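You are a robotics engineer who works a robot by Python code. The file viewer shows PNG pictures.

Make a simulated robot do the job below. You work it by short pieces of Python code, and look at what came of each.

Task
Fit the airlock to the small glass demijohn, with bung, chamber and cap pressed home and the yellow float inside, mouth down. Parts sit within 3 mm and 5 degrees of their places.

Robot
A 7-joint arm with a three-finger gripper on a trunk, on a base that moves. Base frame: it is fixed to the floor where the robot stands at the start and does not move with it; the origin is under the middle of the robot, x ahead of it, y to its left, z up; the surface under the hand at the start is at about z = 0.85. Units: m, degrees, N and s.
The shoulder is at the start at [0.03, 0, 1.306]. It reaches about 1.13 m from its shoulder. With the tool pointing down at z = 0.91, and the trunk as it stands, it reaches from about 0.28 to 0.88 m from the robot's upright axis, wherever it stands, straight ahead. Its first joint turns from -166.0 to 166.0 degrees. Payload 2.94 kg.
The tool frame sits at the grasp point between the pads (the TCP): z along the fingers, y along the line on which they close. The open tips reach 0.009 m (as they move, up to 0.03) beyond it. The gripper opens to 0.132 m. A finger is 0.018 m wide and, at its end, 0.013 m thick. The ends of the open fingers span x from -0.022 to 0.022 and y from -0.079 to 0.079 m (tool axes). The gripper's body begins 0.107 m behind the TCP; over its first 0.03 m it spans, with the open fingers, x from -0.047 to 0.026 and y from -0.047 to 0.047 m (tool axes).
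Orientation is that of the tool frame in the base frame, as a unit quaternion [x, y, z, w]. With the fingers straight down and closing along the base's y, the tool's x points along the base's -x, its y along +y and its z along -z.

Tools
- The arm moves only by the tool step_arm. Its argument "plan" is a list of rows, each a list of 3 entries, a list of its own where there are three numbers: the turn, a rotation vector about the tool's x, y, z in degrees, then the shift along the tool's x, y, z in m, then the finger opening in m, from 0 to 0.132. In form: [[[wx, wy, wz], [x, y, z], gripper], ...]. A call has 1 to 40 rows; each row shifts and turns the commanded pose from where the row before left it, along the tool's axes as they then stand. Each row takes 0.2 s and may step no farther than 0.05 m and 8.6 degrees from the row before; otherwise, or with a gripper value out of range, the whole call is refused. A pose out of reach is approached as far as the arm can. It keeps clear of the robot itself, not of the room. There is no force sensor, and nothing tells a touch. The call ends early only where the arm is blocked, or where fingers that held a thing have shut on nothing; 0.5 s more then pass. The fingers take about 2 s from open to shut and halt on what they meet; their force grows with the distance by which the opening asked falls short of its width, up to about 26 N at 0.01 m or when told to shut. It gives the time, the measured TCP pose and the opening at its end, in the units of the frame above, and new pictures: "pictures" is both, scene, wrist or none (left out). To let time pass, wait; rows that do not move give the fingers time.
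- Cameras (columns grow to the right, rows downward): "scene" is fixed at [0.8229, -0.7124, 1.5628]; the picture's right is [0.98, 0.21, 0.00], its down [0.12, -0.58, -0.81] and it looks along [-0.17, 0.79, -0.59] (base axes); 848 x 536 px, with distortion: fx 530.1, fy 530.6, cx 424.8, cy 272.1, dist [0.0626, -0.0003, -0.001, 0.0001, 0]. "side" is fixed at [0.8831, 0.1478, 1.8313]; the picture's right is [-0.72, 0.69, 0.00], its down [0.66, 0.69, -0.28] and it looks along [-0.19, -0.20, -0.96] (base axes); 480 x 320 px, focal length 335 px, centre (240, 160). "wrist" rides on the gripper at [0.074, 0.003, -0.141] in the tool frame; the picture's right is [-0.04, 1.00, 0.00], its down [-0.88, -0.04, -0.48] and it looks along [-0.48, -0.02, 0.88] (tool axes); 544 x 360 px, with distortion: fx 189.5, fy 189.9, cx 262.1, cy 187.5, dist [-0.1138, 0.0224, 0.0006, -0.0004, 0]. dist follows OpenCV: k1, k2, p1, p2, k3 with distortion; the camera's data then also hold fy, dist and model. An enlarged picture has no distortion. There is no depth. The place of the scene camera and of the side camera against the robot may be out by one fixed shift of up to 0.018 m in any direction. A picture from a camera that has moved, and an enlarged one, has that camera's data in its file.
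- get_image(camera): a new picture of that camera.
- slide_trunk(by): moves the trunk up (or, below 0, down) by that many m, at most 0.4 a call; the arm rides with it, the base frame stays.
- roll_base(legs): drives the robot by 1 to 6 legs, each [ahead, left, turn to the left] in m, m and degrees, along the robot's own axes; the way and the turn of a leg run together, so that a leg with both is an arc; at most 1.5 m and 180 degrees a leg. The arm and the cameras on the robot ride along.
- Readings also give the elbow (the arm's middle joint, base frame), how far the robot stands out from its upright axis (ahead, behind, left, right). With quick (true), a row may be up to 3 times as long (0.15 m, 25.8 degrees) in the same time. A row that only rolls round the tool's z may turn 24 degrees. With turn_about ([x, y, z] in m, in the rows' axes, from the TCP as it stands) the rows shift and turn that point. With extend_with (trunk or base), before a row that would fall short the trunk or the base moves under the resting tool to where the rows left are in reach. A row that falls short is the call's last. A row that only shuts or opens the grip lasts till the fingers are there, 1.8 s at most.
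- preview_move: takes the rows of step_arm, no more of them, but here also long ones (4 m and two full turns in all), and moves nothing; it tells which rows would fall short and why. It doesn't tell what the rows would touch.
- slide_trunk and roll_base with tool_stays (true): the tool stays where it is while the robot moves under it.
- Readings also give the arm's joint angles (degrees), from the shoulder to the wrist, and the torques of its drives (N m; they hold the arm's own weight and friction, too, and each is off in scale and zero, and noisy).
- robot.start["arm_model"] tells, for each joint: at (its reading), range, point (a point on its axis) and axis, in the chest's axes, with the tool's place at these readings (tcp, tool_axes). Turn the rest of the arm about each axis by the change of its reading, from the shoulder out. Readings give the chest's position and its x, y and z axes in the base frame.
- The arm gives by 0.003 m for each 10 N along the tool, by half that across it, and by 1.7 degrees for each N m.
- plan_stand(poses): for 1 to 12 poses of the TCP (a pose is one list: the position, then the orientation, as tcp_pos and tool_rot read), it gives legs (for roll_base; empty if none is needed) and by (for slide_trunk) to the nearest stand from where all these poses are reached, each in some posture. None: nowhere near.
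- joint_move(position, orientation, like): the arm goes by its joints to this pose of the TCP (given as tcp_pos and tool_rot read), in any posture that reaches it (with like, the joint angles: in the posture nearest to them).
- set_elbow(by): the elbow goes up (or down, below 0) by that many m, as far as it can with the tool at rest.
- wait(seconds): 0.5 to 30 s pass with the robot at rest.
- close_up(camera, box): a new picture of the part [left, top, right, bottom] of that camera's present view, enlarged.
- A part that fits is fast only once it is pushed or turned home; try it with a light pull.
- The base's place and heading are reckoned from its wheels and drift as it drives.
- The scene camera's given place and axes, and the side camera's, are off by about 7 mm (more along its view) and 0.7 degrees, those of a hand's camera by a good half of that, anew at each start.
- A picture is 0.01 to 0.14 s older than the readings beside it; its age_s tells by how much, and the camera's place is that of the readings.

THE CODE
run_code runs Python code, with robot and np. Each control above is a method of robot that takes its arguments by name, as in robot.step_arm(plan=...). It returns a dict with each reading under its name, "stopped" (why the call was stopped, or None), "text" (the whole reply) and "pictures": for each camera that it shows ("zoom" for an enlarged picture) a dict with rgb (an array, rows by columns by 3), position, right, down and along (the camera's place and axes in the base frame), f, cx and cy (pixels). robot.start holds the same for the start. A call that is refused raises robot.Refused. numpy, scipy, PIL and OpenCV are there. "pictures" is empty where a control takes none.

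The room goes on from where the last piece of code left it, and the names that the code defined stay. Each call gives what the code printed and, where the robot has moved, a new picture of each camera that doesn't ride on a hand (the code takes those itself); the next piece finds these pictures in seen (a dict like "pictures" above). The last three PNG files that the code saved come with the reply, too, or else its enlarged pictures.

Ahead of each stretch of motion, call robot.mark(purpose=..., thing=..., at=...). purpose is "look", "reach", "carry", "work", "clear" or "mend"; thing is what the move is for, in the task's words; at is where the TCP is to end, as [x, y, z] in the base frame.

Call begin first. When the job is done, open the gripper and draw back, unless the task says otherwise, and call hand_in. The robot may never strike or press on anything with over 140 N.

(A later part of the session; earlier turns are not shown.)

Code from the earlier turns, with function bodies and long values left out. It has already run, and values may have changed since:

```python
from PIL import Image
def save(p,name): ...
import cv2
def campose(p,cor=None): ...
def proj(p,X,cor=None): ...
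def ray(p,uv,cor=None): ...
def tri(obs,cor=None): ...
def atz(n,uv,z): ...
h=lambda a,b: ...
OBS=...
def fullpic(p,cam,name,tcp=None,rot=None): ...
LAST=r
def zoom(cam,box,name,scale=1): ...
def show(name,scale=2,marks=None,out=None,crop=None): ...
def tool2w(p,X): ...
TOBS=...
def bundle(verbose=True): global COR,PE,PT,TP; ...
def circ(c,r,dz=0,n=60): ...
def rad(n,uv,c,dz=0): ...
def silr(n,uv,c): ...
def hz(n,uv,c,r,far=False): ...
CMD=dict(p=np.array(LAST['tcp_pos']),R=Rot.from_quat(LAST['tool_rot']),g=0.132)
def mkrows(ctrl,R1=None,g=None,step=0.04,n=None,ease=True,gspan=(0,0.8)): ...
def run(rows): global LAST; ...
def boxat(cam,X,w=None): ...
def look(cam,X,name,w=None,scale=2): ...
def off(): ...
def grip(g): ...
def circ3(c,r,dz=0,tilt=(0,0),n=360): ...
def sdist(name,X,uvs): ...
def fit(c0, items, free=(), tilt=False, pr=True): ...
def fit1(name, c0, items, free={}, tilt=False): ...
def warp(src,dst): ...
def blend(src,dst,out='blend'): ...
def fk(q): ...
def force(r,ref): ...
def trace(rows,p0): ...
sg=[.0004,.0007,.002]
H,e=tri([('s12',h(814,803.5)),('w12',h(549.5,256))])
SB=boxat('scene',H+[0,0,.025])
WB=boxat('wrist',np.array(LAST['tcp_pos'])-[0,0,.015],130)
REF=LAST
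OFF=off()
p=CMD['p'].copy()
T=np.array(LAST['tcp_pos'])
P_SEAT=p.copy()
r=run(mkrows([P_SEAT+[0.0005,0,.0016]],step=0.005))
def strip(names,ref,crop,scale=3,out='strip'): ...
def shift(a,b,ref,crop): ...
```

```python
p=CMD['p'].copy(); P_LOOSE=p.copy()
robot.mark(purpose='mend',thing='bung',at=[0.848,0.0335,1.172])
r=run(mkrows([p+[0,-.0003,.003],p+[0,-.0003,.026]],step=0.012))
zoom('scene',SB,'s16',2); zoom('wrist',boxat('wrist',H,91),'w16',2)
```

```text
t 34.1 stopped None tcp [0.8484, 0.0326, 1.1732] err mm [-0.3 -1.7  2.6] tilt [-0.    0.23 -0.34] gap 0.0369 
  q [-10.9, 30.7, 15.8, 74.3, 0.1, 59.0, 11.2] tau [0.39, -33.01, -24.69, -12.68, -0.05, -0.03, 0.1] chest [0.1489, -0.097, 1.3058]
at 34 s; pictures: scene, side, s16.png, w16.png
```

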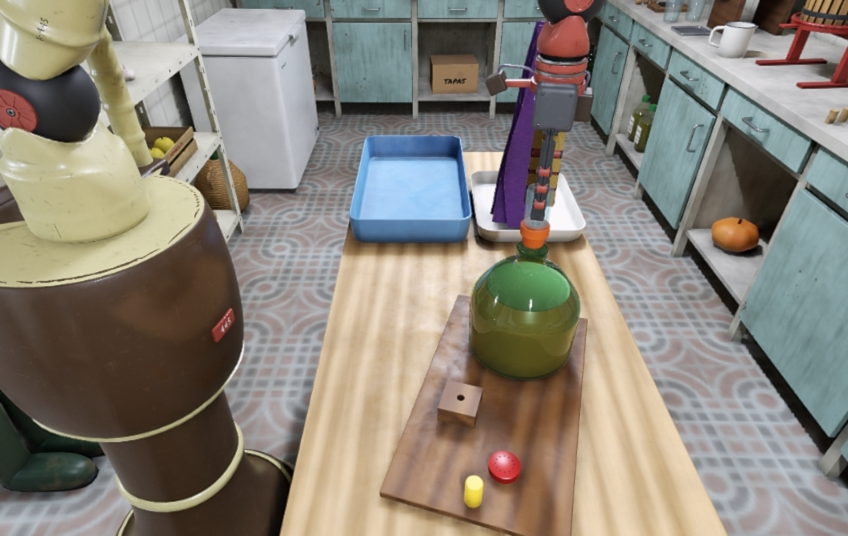

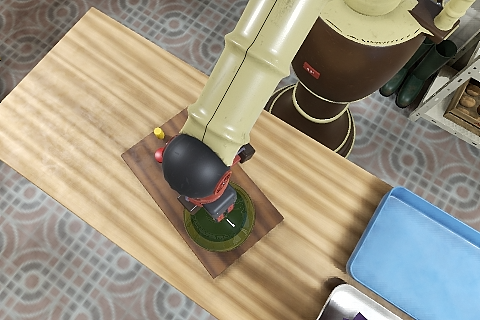

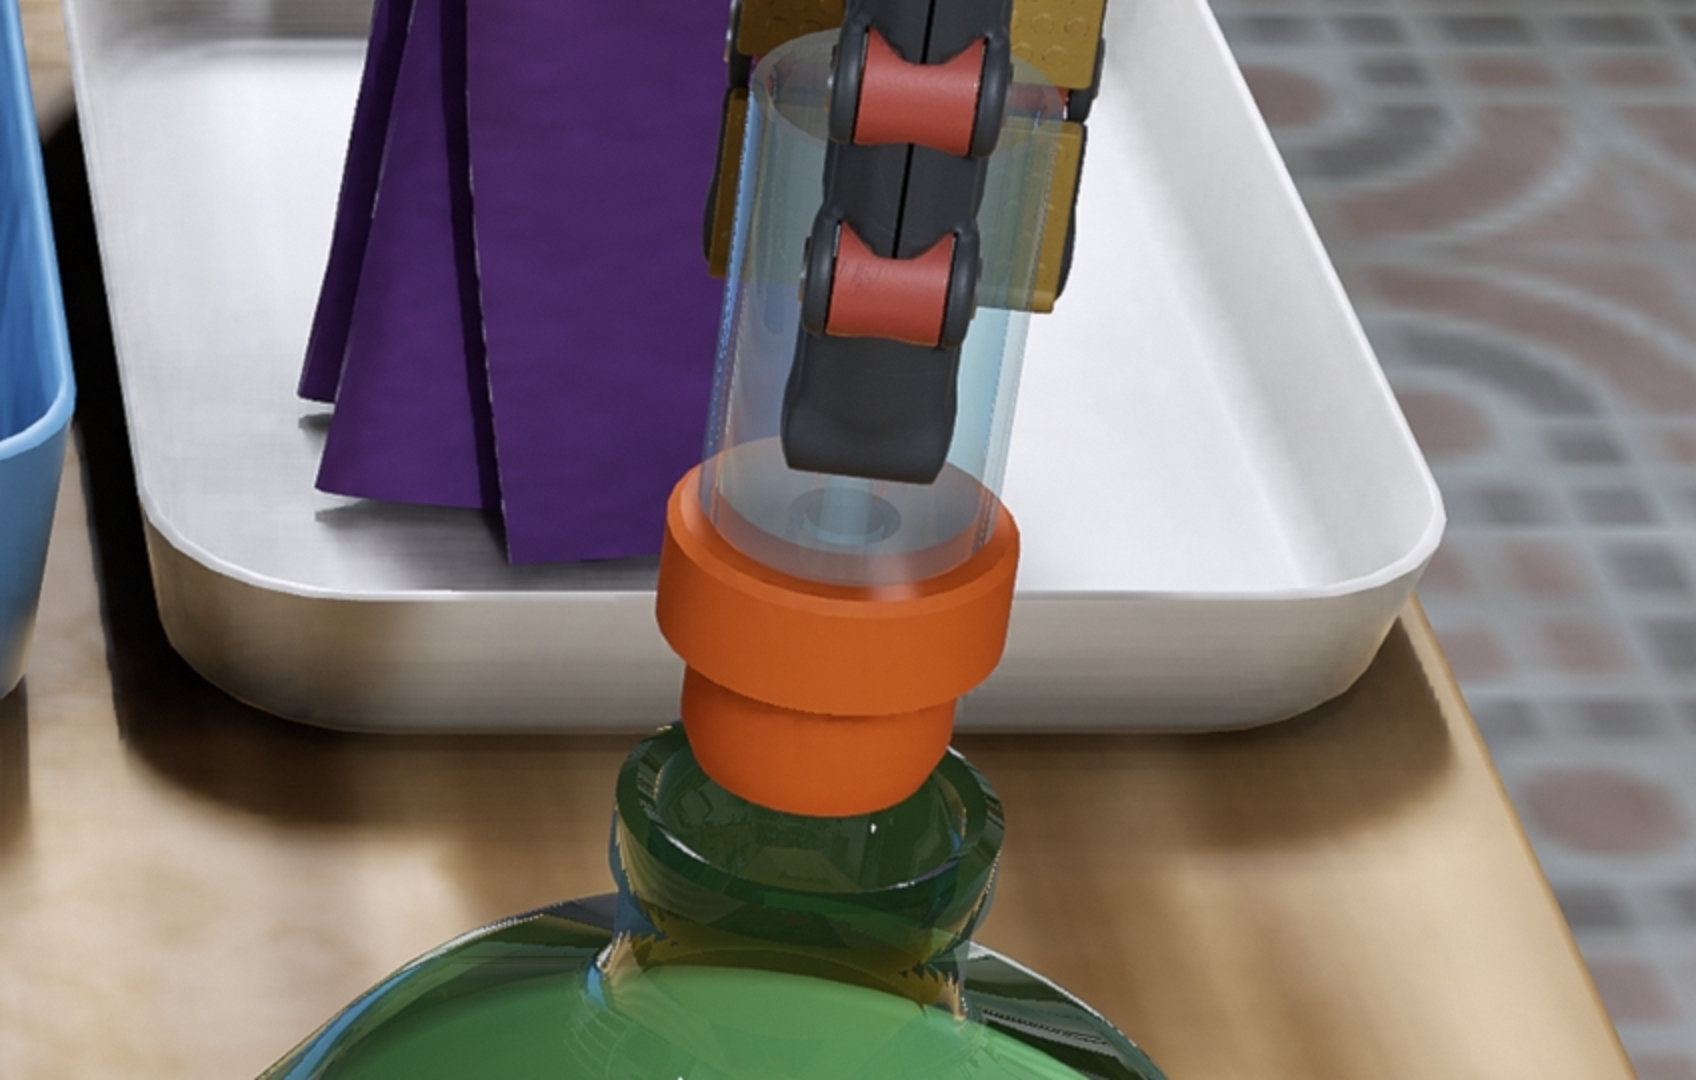

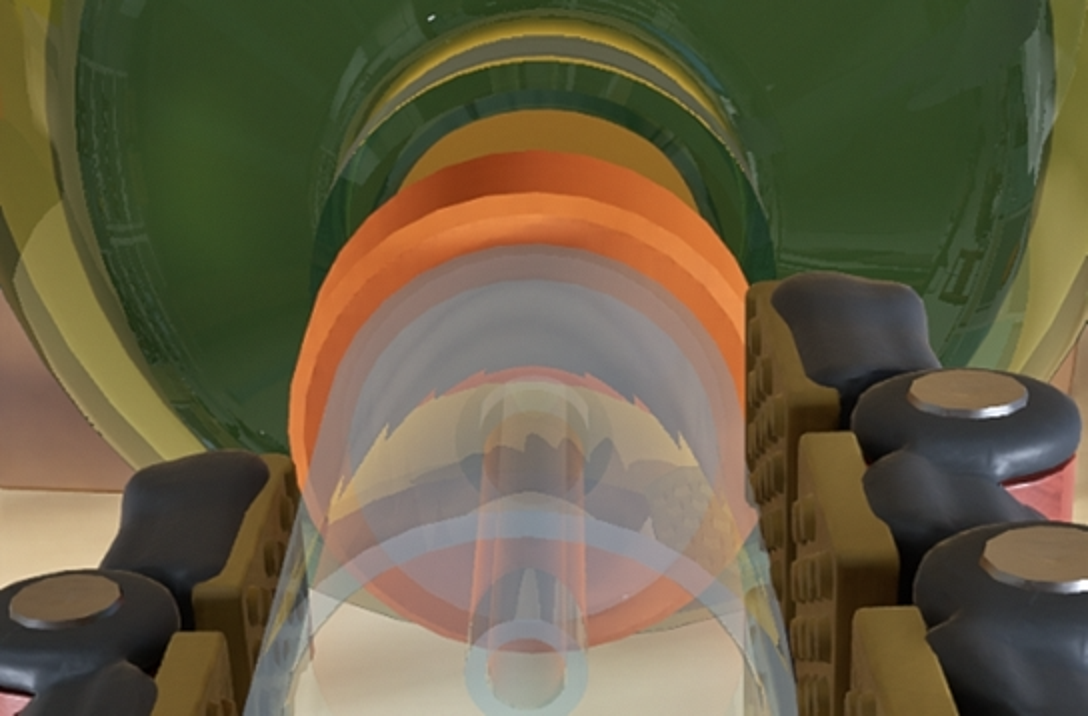

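```python
REF=LAST; OFF=off()
RADV=np.array([0.98,0.19,0]); KX=0.11
P0=P_LOOSE+[0,-.0003,-.0025]
def pressat(P0,d): return P0-[0,0,d]-RADV*KX*d
robot.mark(purpose='mend',thing='bung',at=[0.848,0.0335,1.1445])
r=run(mkrows([P0],step=0.008)+mkrows([pressat(P0,.0105)],step=0.003))
print(force(r,REF),(off()-OFF)*1e3)
zoom('scene',SB,'s17',0); zoom('wrist',WB,'w17',2); blend('s14','s17')
```

```text
t 36.9 stopped None tcp [0.8485, 0.0329, 1.1444] err mm [ 0.9 -1.2 12.8] tilt [ 0.11 -0.11 -0.34] gap 0.0369 
  q [-11.0, 32.5, 17.0, 74.0, 0.1, 56.3, 11.3] tau [0.62, -19.54, -14.2, -5.75, 0.03, -0.55, 0.04] chest [0.146, -0.0988, 1.306]
[  1.7   0.5 -20.2] [ 1.2319  0.5195 10.2   ]
at 37 s; pictures: scene, side, w17.png, blend.png
```

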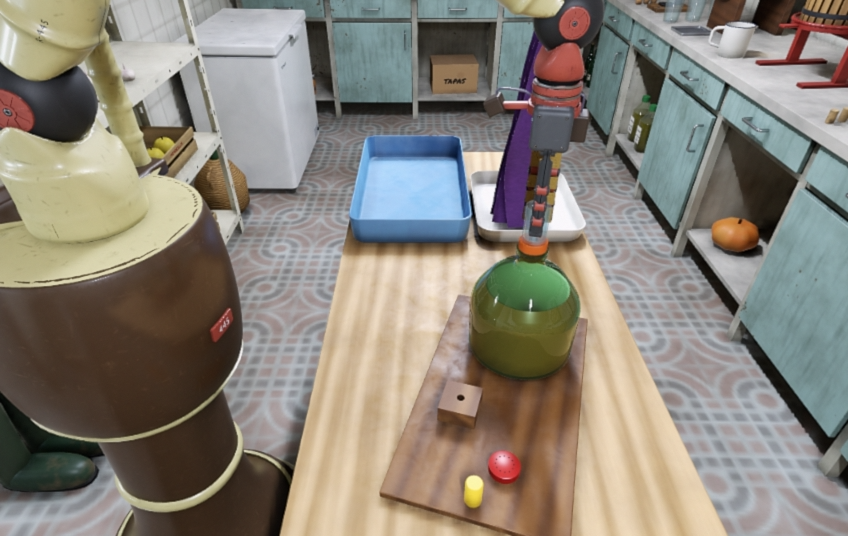

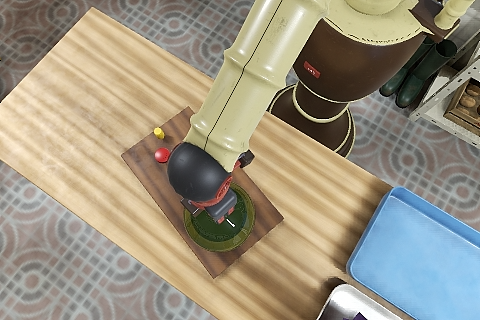

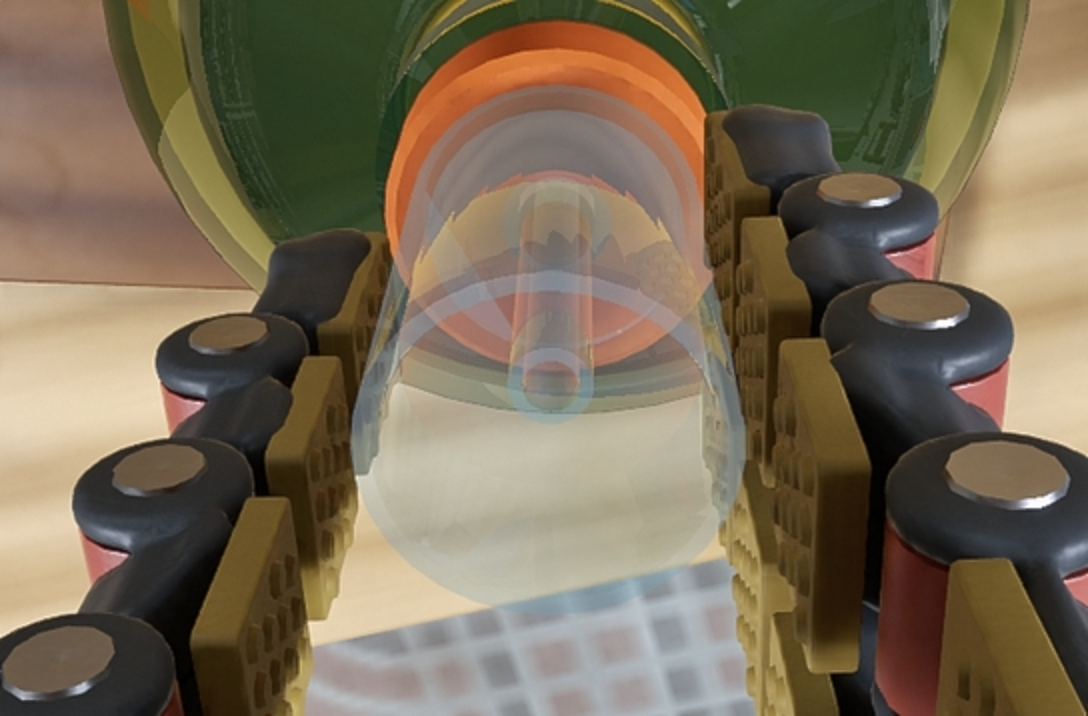

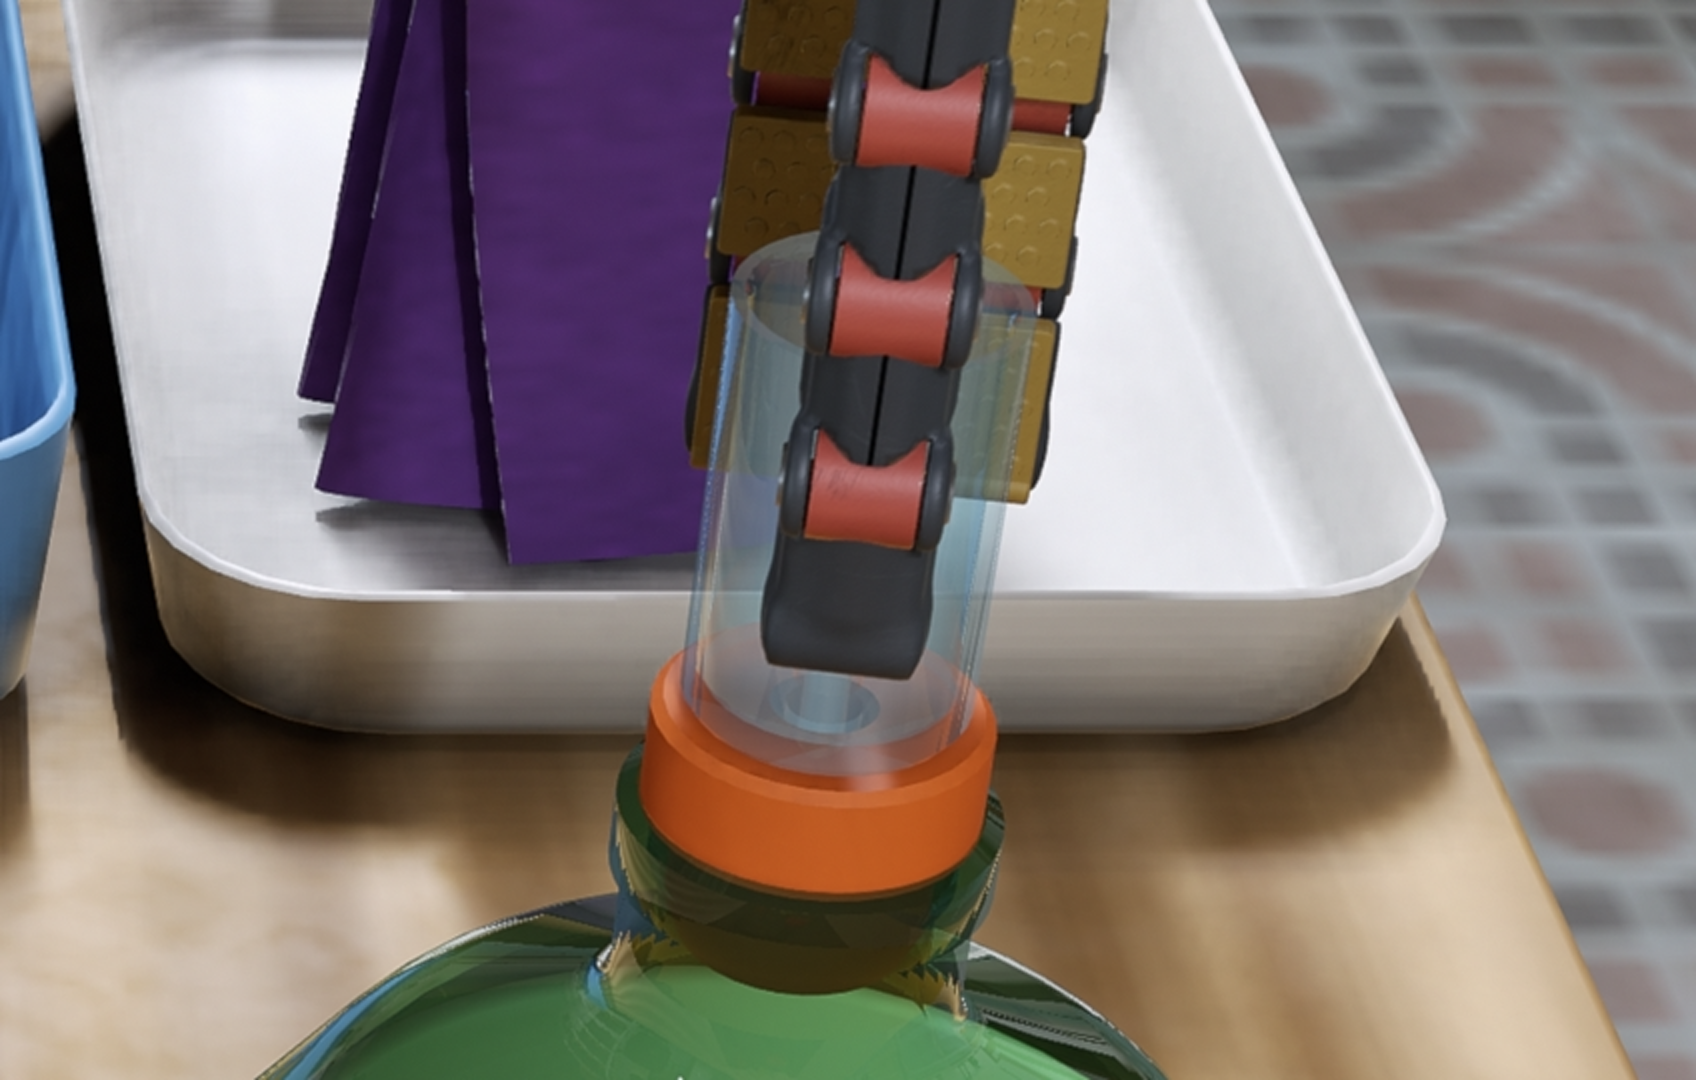

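```python
robot.mark(purpose='work',thing='bung',at=[0.848,0.0335,1.145])
r=run(mkrows([pressat(P0,-.0016)],step=0.002))
print(force(r,REF),(off()-OFF)*1e3)
zoom('scene',SB,'s18',0); zoom('wrist',WB,'w18',0); blend('s17','s18')
def gshift(a,b,crop):
    x0,y0,x1,y1=crop
    f=lambda n:(lambda im:(im[...,0]-im[...,1])/(im.sum(2)+30))(warp(n,a).astype(np.float32))
    A=f(a)[y0:y1,x0:x1]; m=cv2.matchTemplate(f(b)[y0-20:y1+20,x0-20:x1+20],A,cv2.TM_CCOEFF_NORMED)
    j,i=np.unravel_index(m.argmax(),m.shape); sp=lambda l,c,r_:0.5*(l-r_)/(l-2*c+r_)
    return np.array([(i+sp(*m[j,i-1:i+2])-20)/3.9,-(j+sp(*m[j-1:j+2,i])-20)/3.4]).round(2)
for n in('s13','s14','s15','s18'): print(n,gshift('s17',n,(390,120,490,285)))
```

```text
t 38.9 stopped None tcp [0.8486, 0.0329, 1.1445] err mm [-0.3 -1.4  0.8] tilt [ 0.11 -0.   -0.23] gap 0.0369 
  q [-10.9, 31.9, 17.1, 74.6, 0.2, 56.1, 11.0] tau [1.11, -34.31, -25.1, -12.24, -0.06, 0.33, 0.07] chest [0.1491, -0.0965, 1.3043]
[-1.2 -0.6  1.6] [ 0.0275  0.2666 -1.8   ]
s13 [-0.52  2.09]
s14 [0.25 0.2 ]
s15 [0.28 2.73]
s18 [ 0.29 -0.17]
at 39 s; pictures: scene, side, blend.png
```

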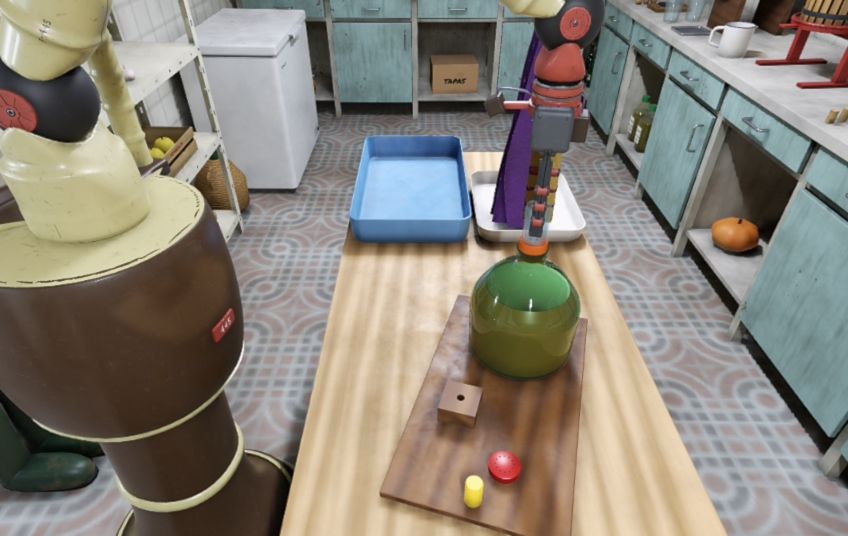

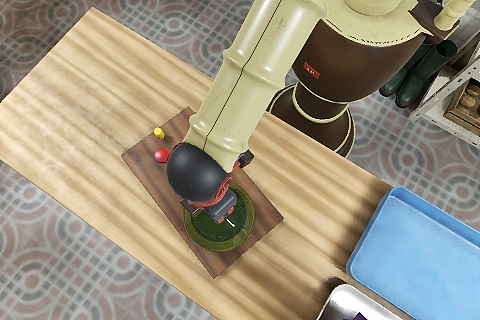

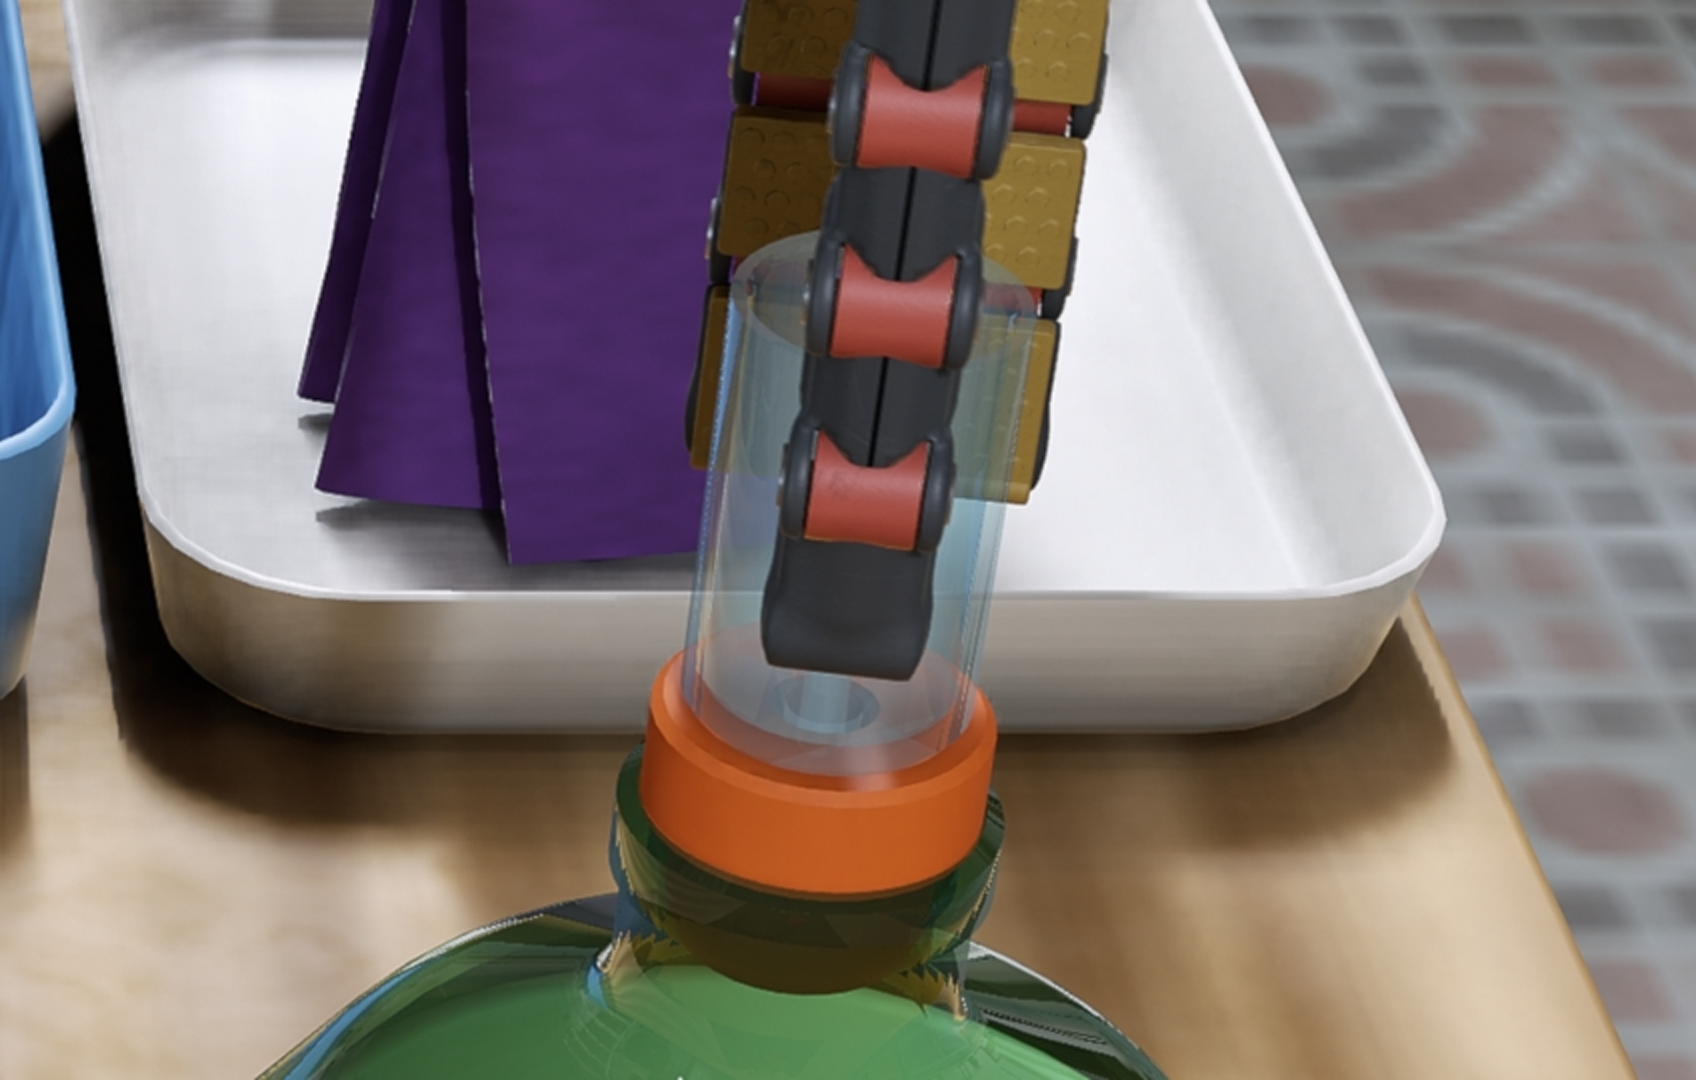

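```python
robot.mark(purpose='clear',thing='chamber',at=[0.848,0.033,1.21])
r=run(mkrows([P0],g=0.037,n=1)+grip(0.056)+mkrows([P0+[0,0,.065]],step=0.03))
RIM=H+[0,0,.06]
look('wrist',RIM-[0,0,.02],'w19',100)
look('scene',RIM-[0,0,.02],'s19')
```

```text
t 41.0 stopped None tcp [0.8478, 0.0332, 1.2102] err mm [-0.9 -1.1  3.1] tilt [-0.    0.11 -0.11] gap 0.0553 
  q [-10.9, 29.5, 14.4, 73.2, 0.2, 62.7, 11.1] tau [0.55, -32.08, -24.78, -13.19, -0.05, 0.02, 0.11] chest [0.1489, -0.0978, 1.3053]
at 41 s; pictures: scene, side, w19.png, s19.png
```

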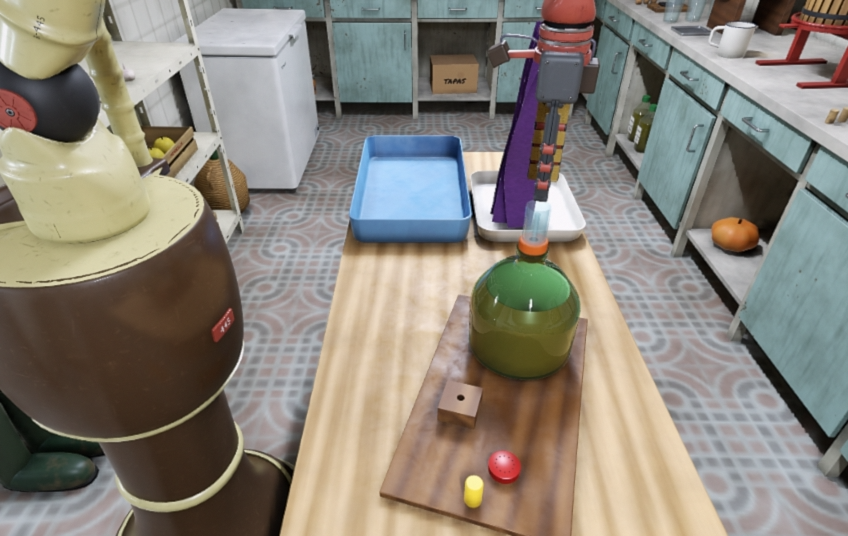

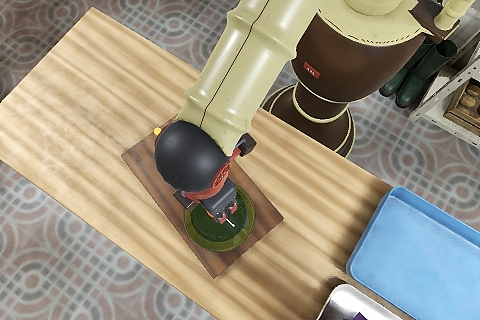

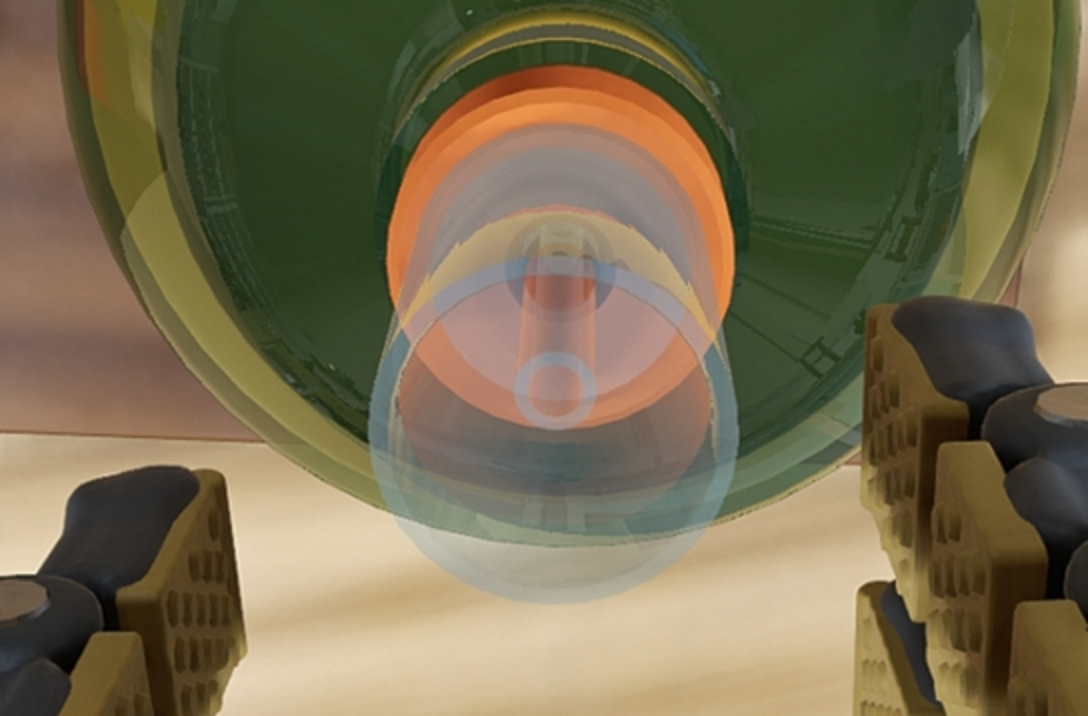

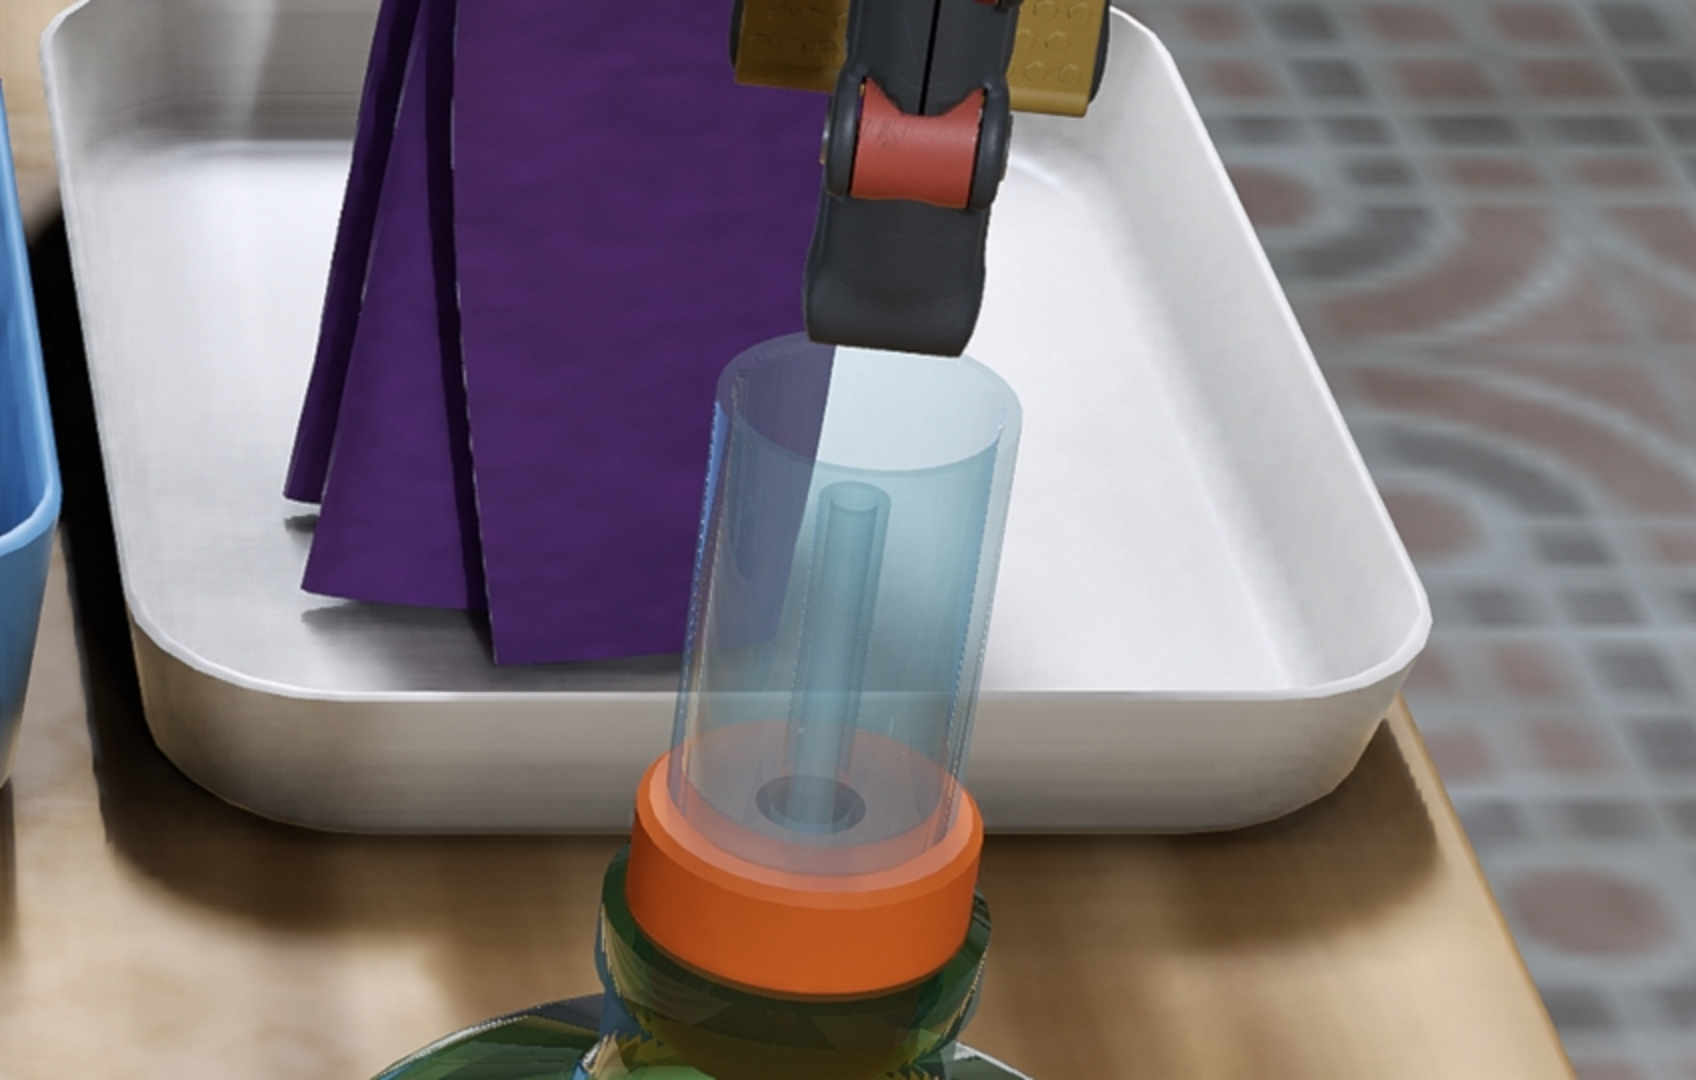

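```python
OBS['tube2']=[('w19',h(555.5,391)),('s19',h(855,498))]
OBS['rim2']=[fit1('w19',RIM,[([('r',0)],[(369,430),(739,430),(555,254),(554,604)])],dict(r=.019)),fit1('s19',RIM,[([('r',0)],[(717,390),(1022,412),(885,472),(760,344),(985,366)])],dict(r=.019))]
OBS['hole'].append(('s19',h(810.5,803.5)));OBS['hole'].append(('w12',h(549.5,256)))
bundle(False); print(PT['hole'],PT['tube2'],PT['rim2'],PT['float'],PT['cap'])
tgt=PT['float']+[0,-.0003,.0212]; e=tgt-[-.0012,-.0003,.001]
p=CMD['p'].copy()
rows=mkrows([[p[0]-.01,p[1]-.08,1.23],[e[0],e[1],1.17],[e[0],e[1],1.04],[e[0],e[1],.98],e],g=0.046)
print(trace(rows,p))
robot.mark(purpose='reach',thing='yellow float',at=tgt.tolist())
r=run(rows)
look('wrist',PT['float']-[0,0,.01],'w20',100)
look('scene',PT['float'],'s20')
look('side',PT['rim2'],'d20')
```

```text
w19 c [0.8482 0.0344 1.1536] tilt [-0. -0.] {'r': 18.79} rms 0.18 [276.9939 218.3374]
s19 c [0.8472 0.0331 1.1535] tilt [-0. -0.] {'r': 18.71} rms 0.76 [434.5464 200.256 ]
[0.8475 0.0331 1.0933] [0.8477 0.0342 1.1388] [0.8476 0.0342 1.1529] [ 0.808  -0.2833  0.903 ] [ 0.8455 -0.2281  0.8758]
[[ 0.8471  0.0216  1.2102]
 [ 0.8439 -0.0042  1.214 ]
 [ 0.839  -0.0433  1.2148]
 [ 0.8342 -0.0822  1.211 ]
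 [ 0.8294 -0.1206  1.2036]
 [ 0.8247 -0.1583  1.1929]
 [ 0.8202 -0.1947  1.1787]
 [ 0.8159 -0.2292  1.16  ]
 [ 0.8123 -0.2587  1.1343]
 [ 0.8099 -0.2776  1.1001]
 [ 0.8092 -0.2832  1.0612]
 [ 0.8092 -0.2833  1.0218]
 [ 0.8092 -0.2833  0.9823]
 [ 0.8092 -0.2833  0.9528]
 [ 0.8092 -0.2833  0.9331]
 [ 0.8092 -0.2833  0.9232]]
t 45.2 stopped None tcp [0.8088, -0.2828, 0.9243] err mm [-0.4  0.5  1.1] tilt [ 0.11  0.11 -0.  ] gap 0.0454 
  q [16.3, 43.5, 26.7, 73.3, 0.4, 36.3, -16.5] tau [0.55, -34.86, -23.2, -9.05, -0.12, -0.1, 0.09] chest [0.1493, -0.1011, 1.3051]
at 45 s; pictures: scene, side, w20.png, s20.png, d20.png
```

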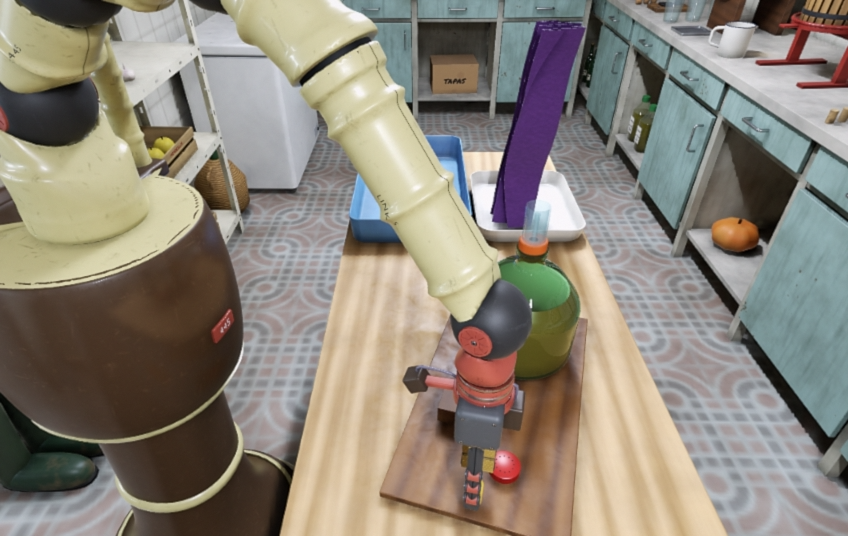

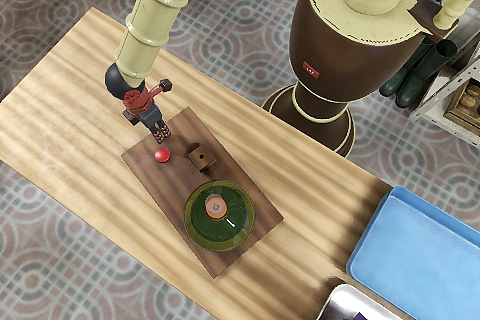

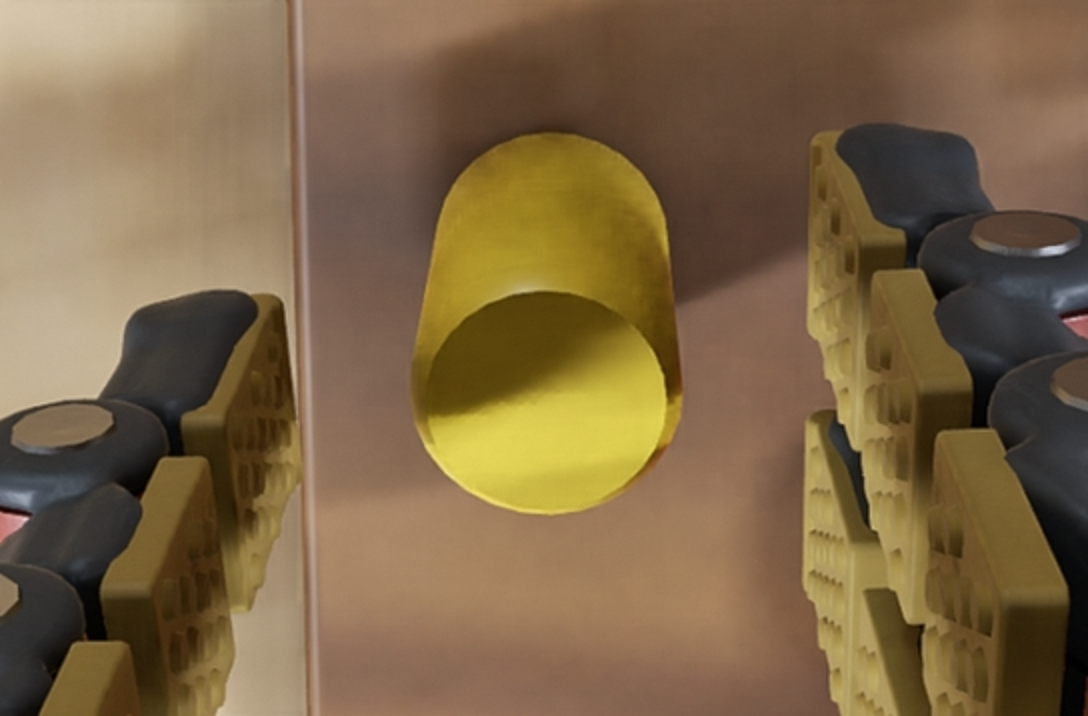

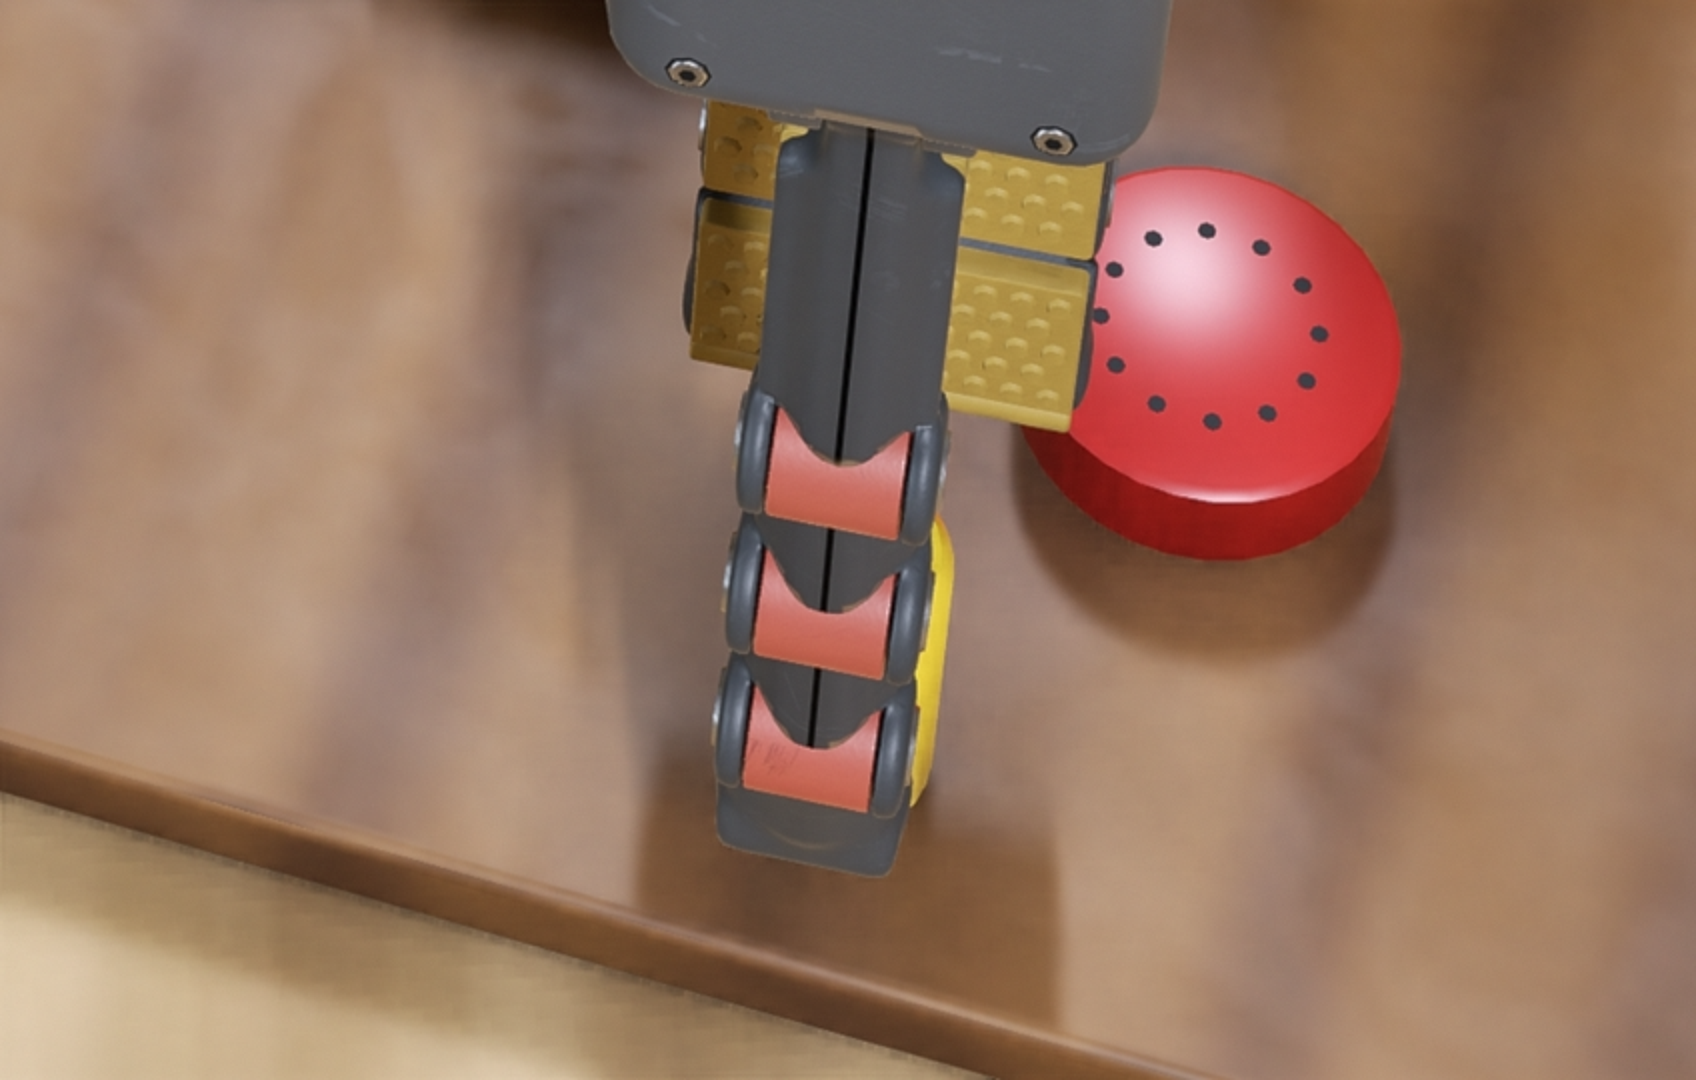

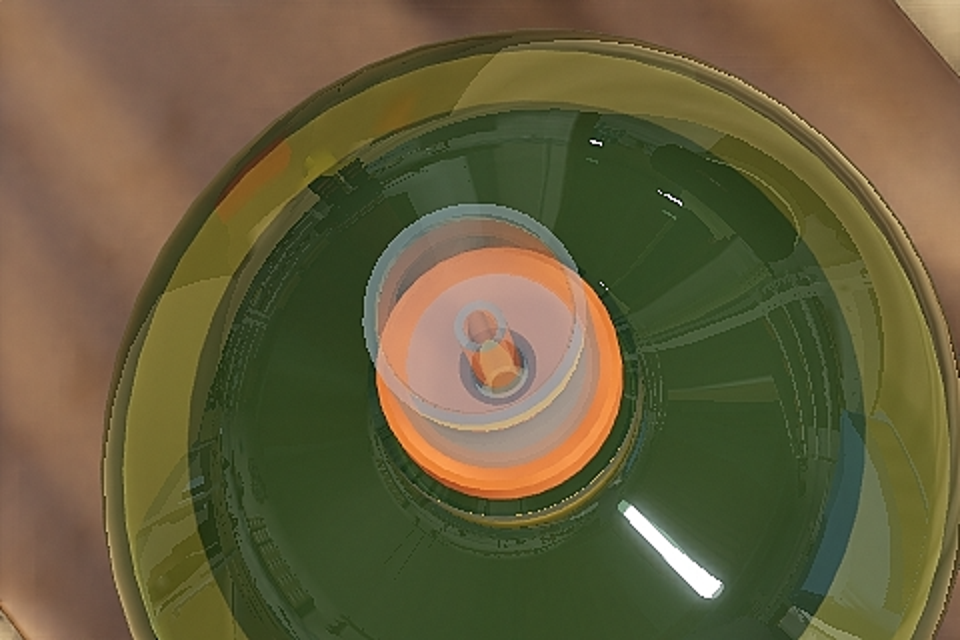

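```python
OBS['float'].append(fit1('w20',PT['float'],[([('r',0)],[(426,403),(666,405),(546,292),(546,515)])],dict(r=.0105)))
OBS['tube2'].append(('d20',h(481,326))); OBS['rim2'].append(('d20',h(475,315)))
TOBS.update({'j1':([.022,.0227,.0285],sg,[('w20',h(811,136)),('s20',h(690,358))]),'j2':([.004,.0227,.0285],sg,[('w20',h(807,330))]),'j3':([-.004,.0227,.0285],sg,[('w20',h(806,414))]),'j4':([-.022,.0227,.0285],sg,[('w20',h(803,582)),('s20',h(1069,431))]),'y1':([.009,-.0227,.0285],sg,[('w20',h(281,297))]),'y2':([-.009,-.0227,.0285],sg,[('w20',h(302,478))])})
bundle(False)
T=np.array(LAST['tcp_pos']); Tt=T+PE[tuple(T)][:3]
print(PT['hole'],PT['tube2'],PT['rim2'],PT['float'],'float - tcp',(PT['float']-Tt)*1e3,PE[tuple(T)][:3]*1e3)
for k in('j1','j2','j3','j4','y1','y2'): print(k,TP[k])
```

```text
w20 c [ 0.8078 -0.283   0.9029] tilt [-0. -0.] {'r': 10.47} rms 0.52 [273.0137 203.2888]
[0.8476 0.0332 1.0931] [0.8476 0.0334 1.1393] [0.8476 0.0335 1.1532] [ 0.8082 -0.2832  0.9026] float - tcp [ -0.6892  -0.2924 -21.9875] [ 0.0409 -0.098   0.3323]
j1 [0.022  0.0229 0.0282]
j2 [0.004  0.0229 0.0288]
j3 [-0.004   0.0229  0.0284]
j4 [-0.0218  0.023   0.0285]
y1 [ 0.009  -0.0232  0.0283]
y2 [-0.0089 -0.0232  0.0286]
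at 45 s; pictures: none, as the robot has not moved
```

```python
r=run(mkrows([CMD['p']+[-.0007,-.0005,-.001]],g=0.034,n=1)+grip(0.016))
look('wrist',PT['float']-[0,0,.01],'w21',100); look('scene',PT['float'],'s21')
```

```text
t 46.3 stopped None tcp [0.8082, -0.2863, 0.9247] err mm [-0.3 -2.5  2.5] tilt [ 0.23  0.23 -0.  ] gap 0.023 
  q [16.4, 43.5, 26.8, 73.3, 0.4, 36.2, -16.7] tau [0.54, -34.31, -23.33, -9.25, -0.03, 0.0, 0.06] chest [0.1492, -0.1012, 1.3051]
at 46 s; pictures: scene, side, w21.png, s21.png
```

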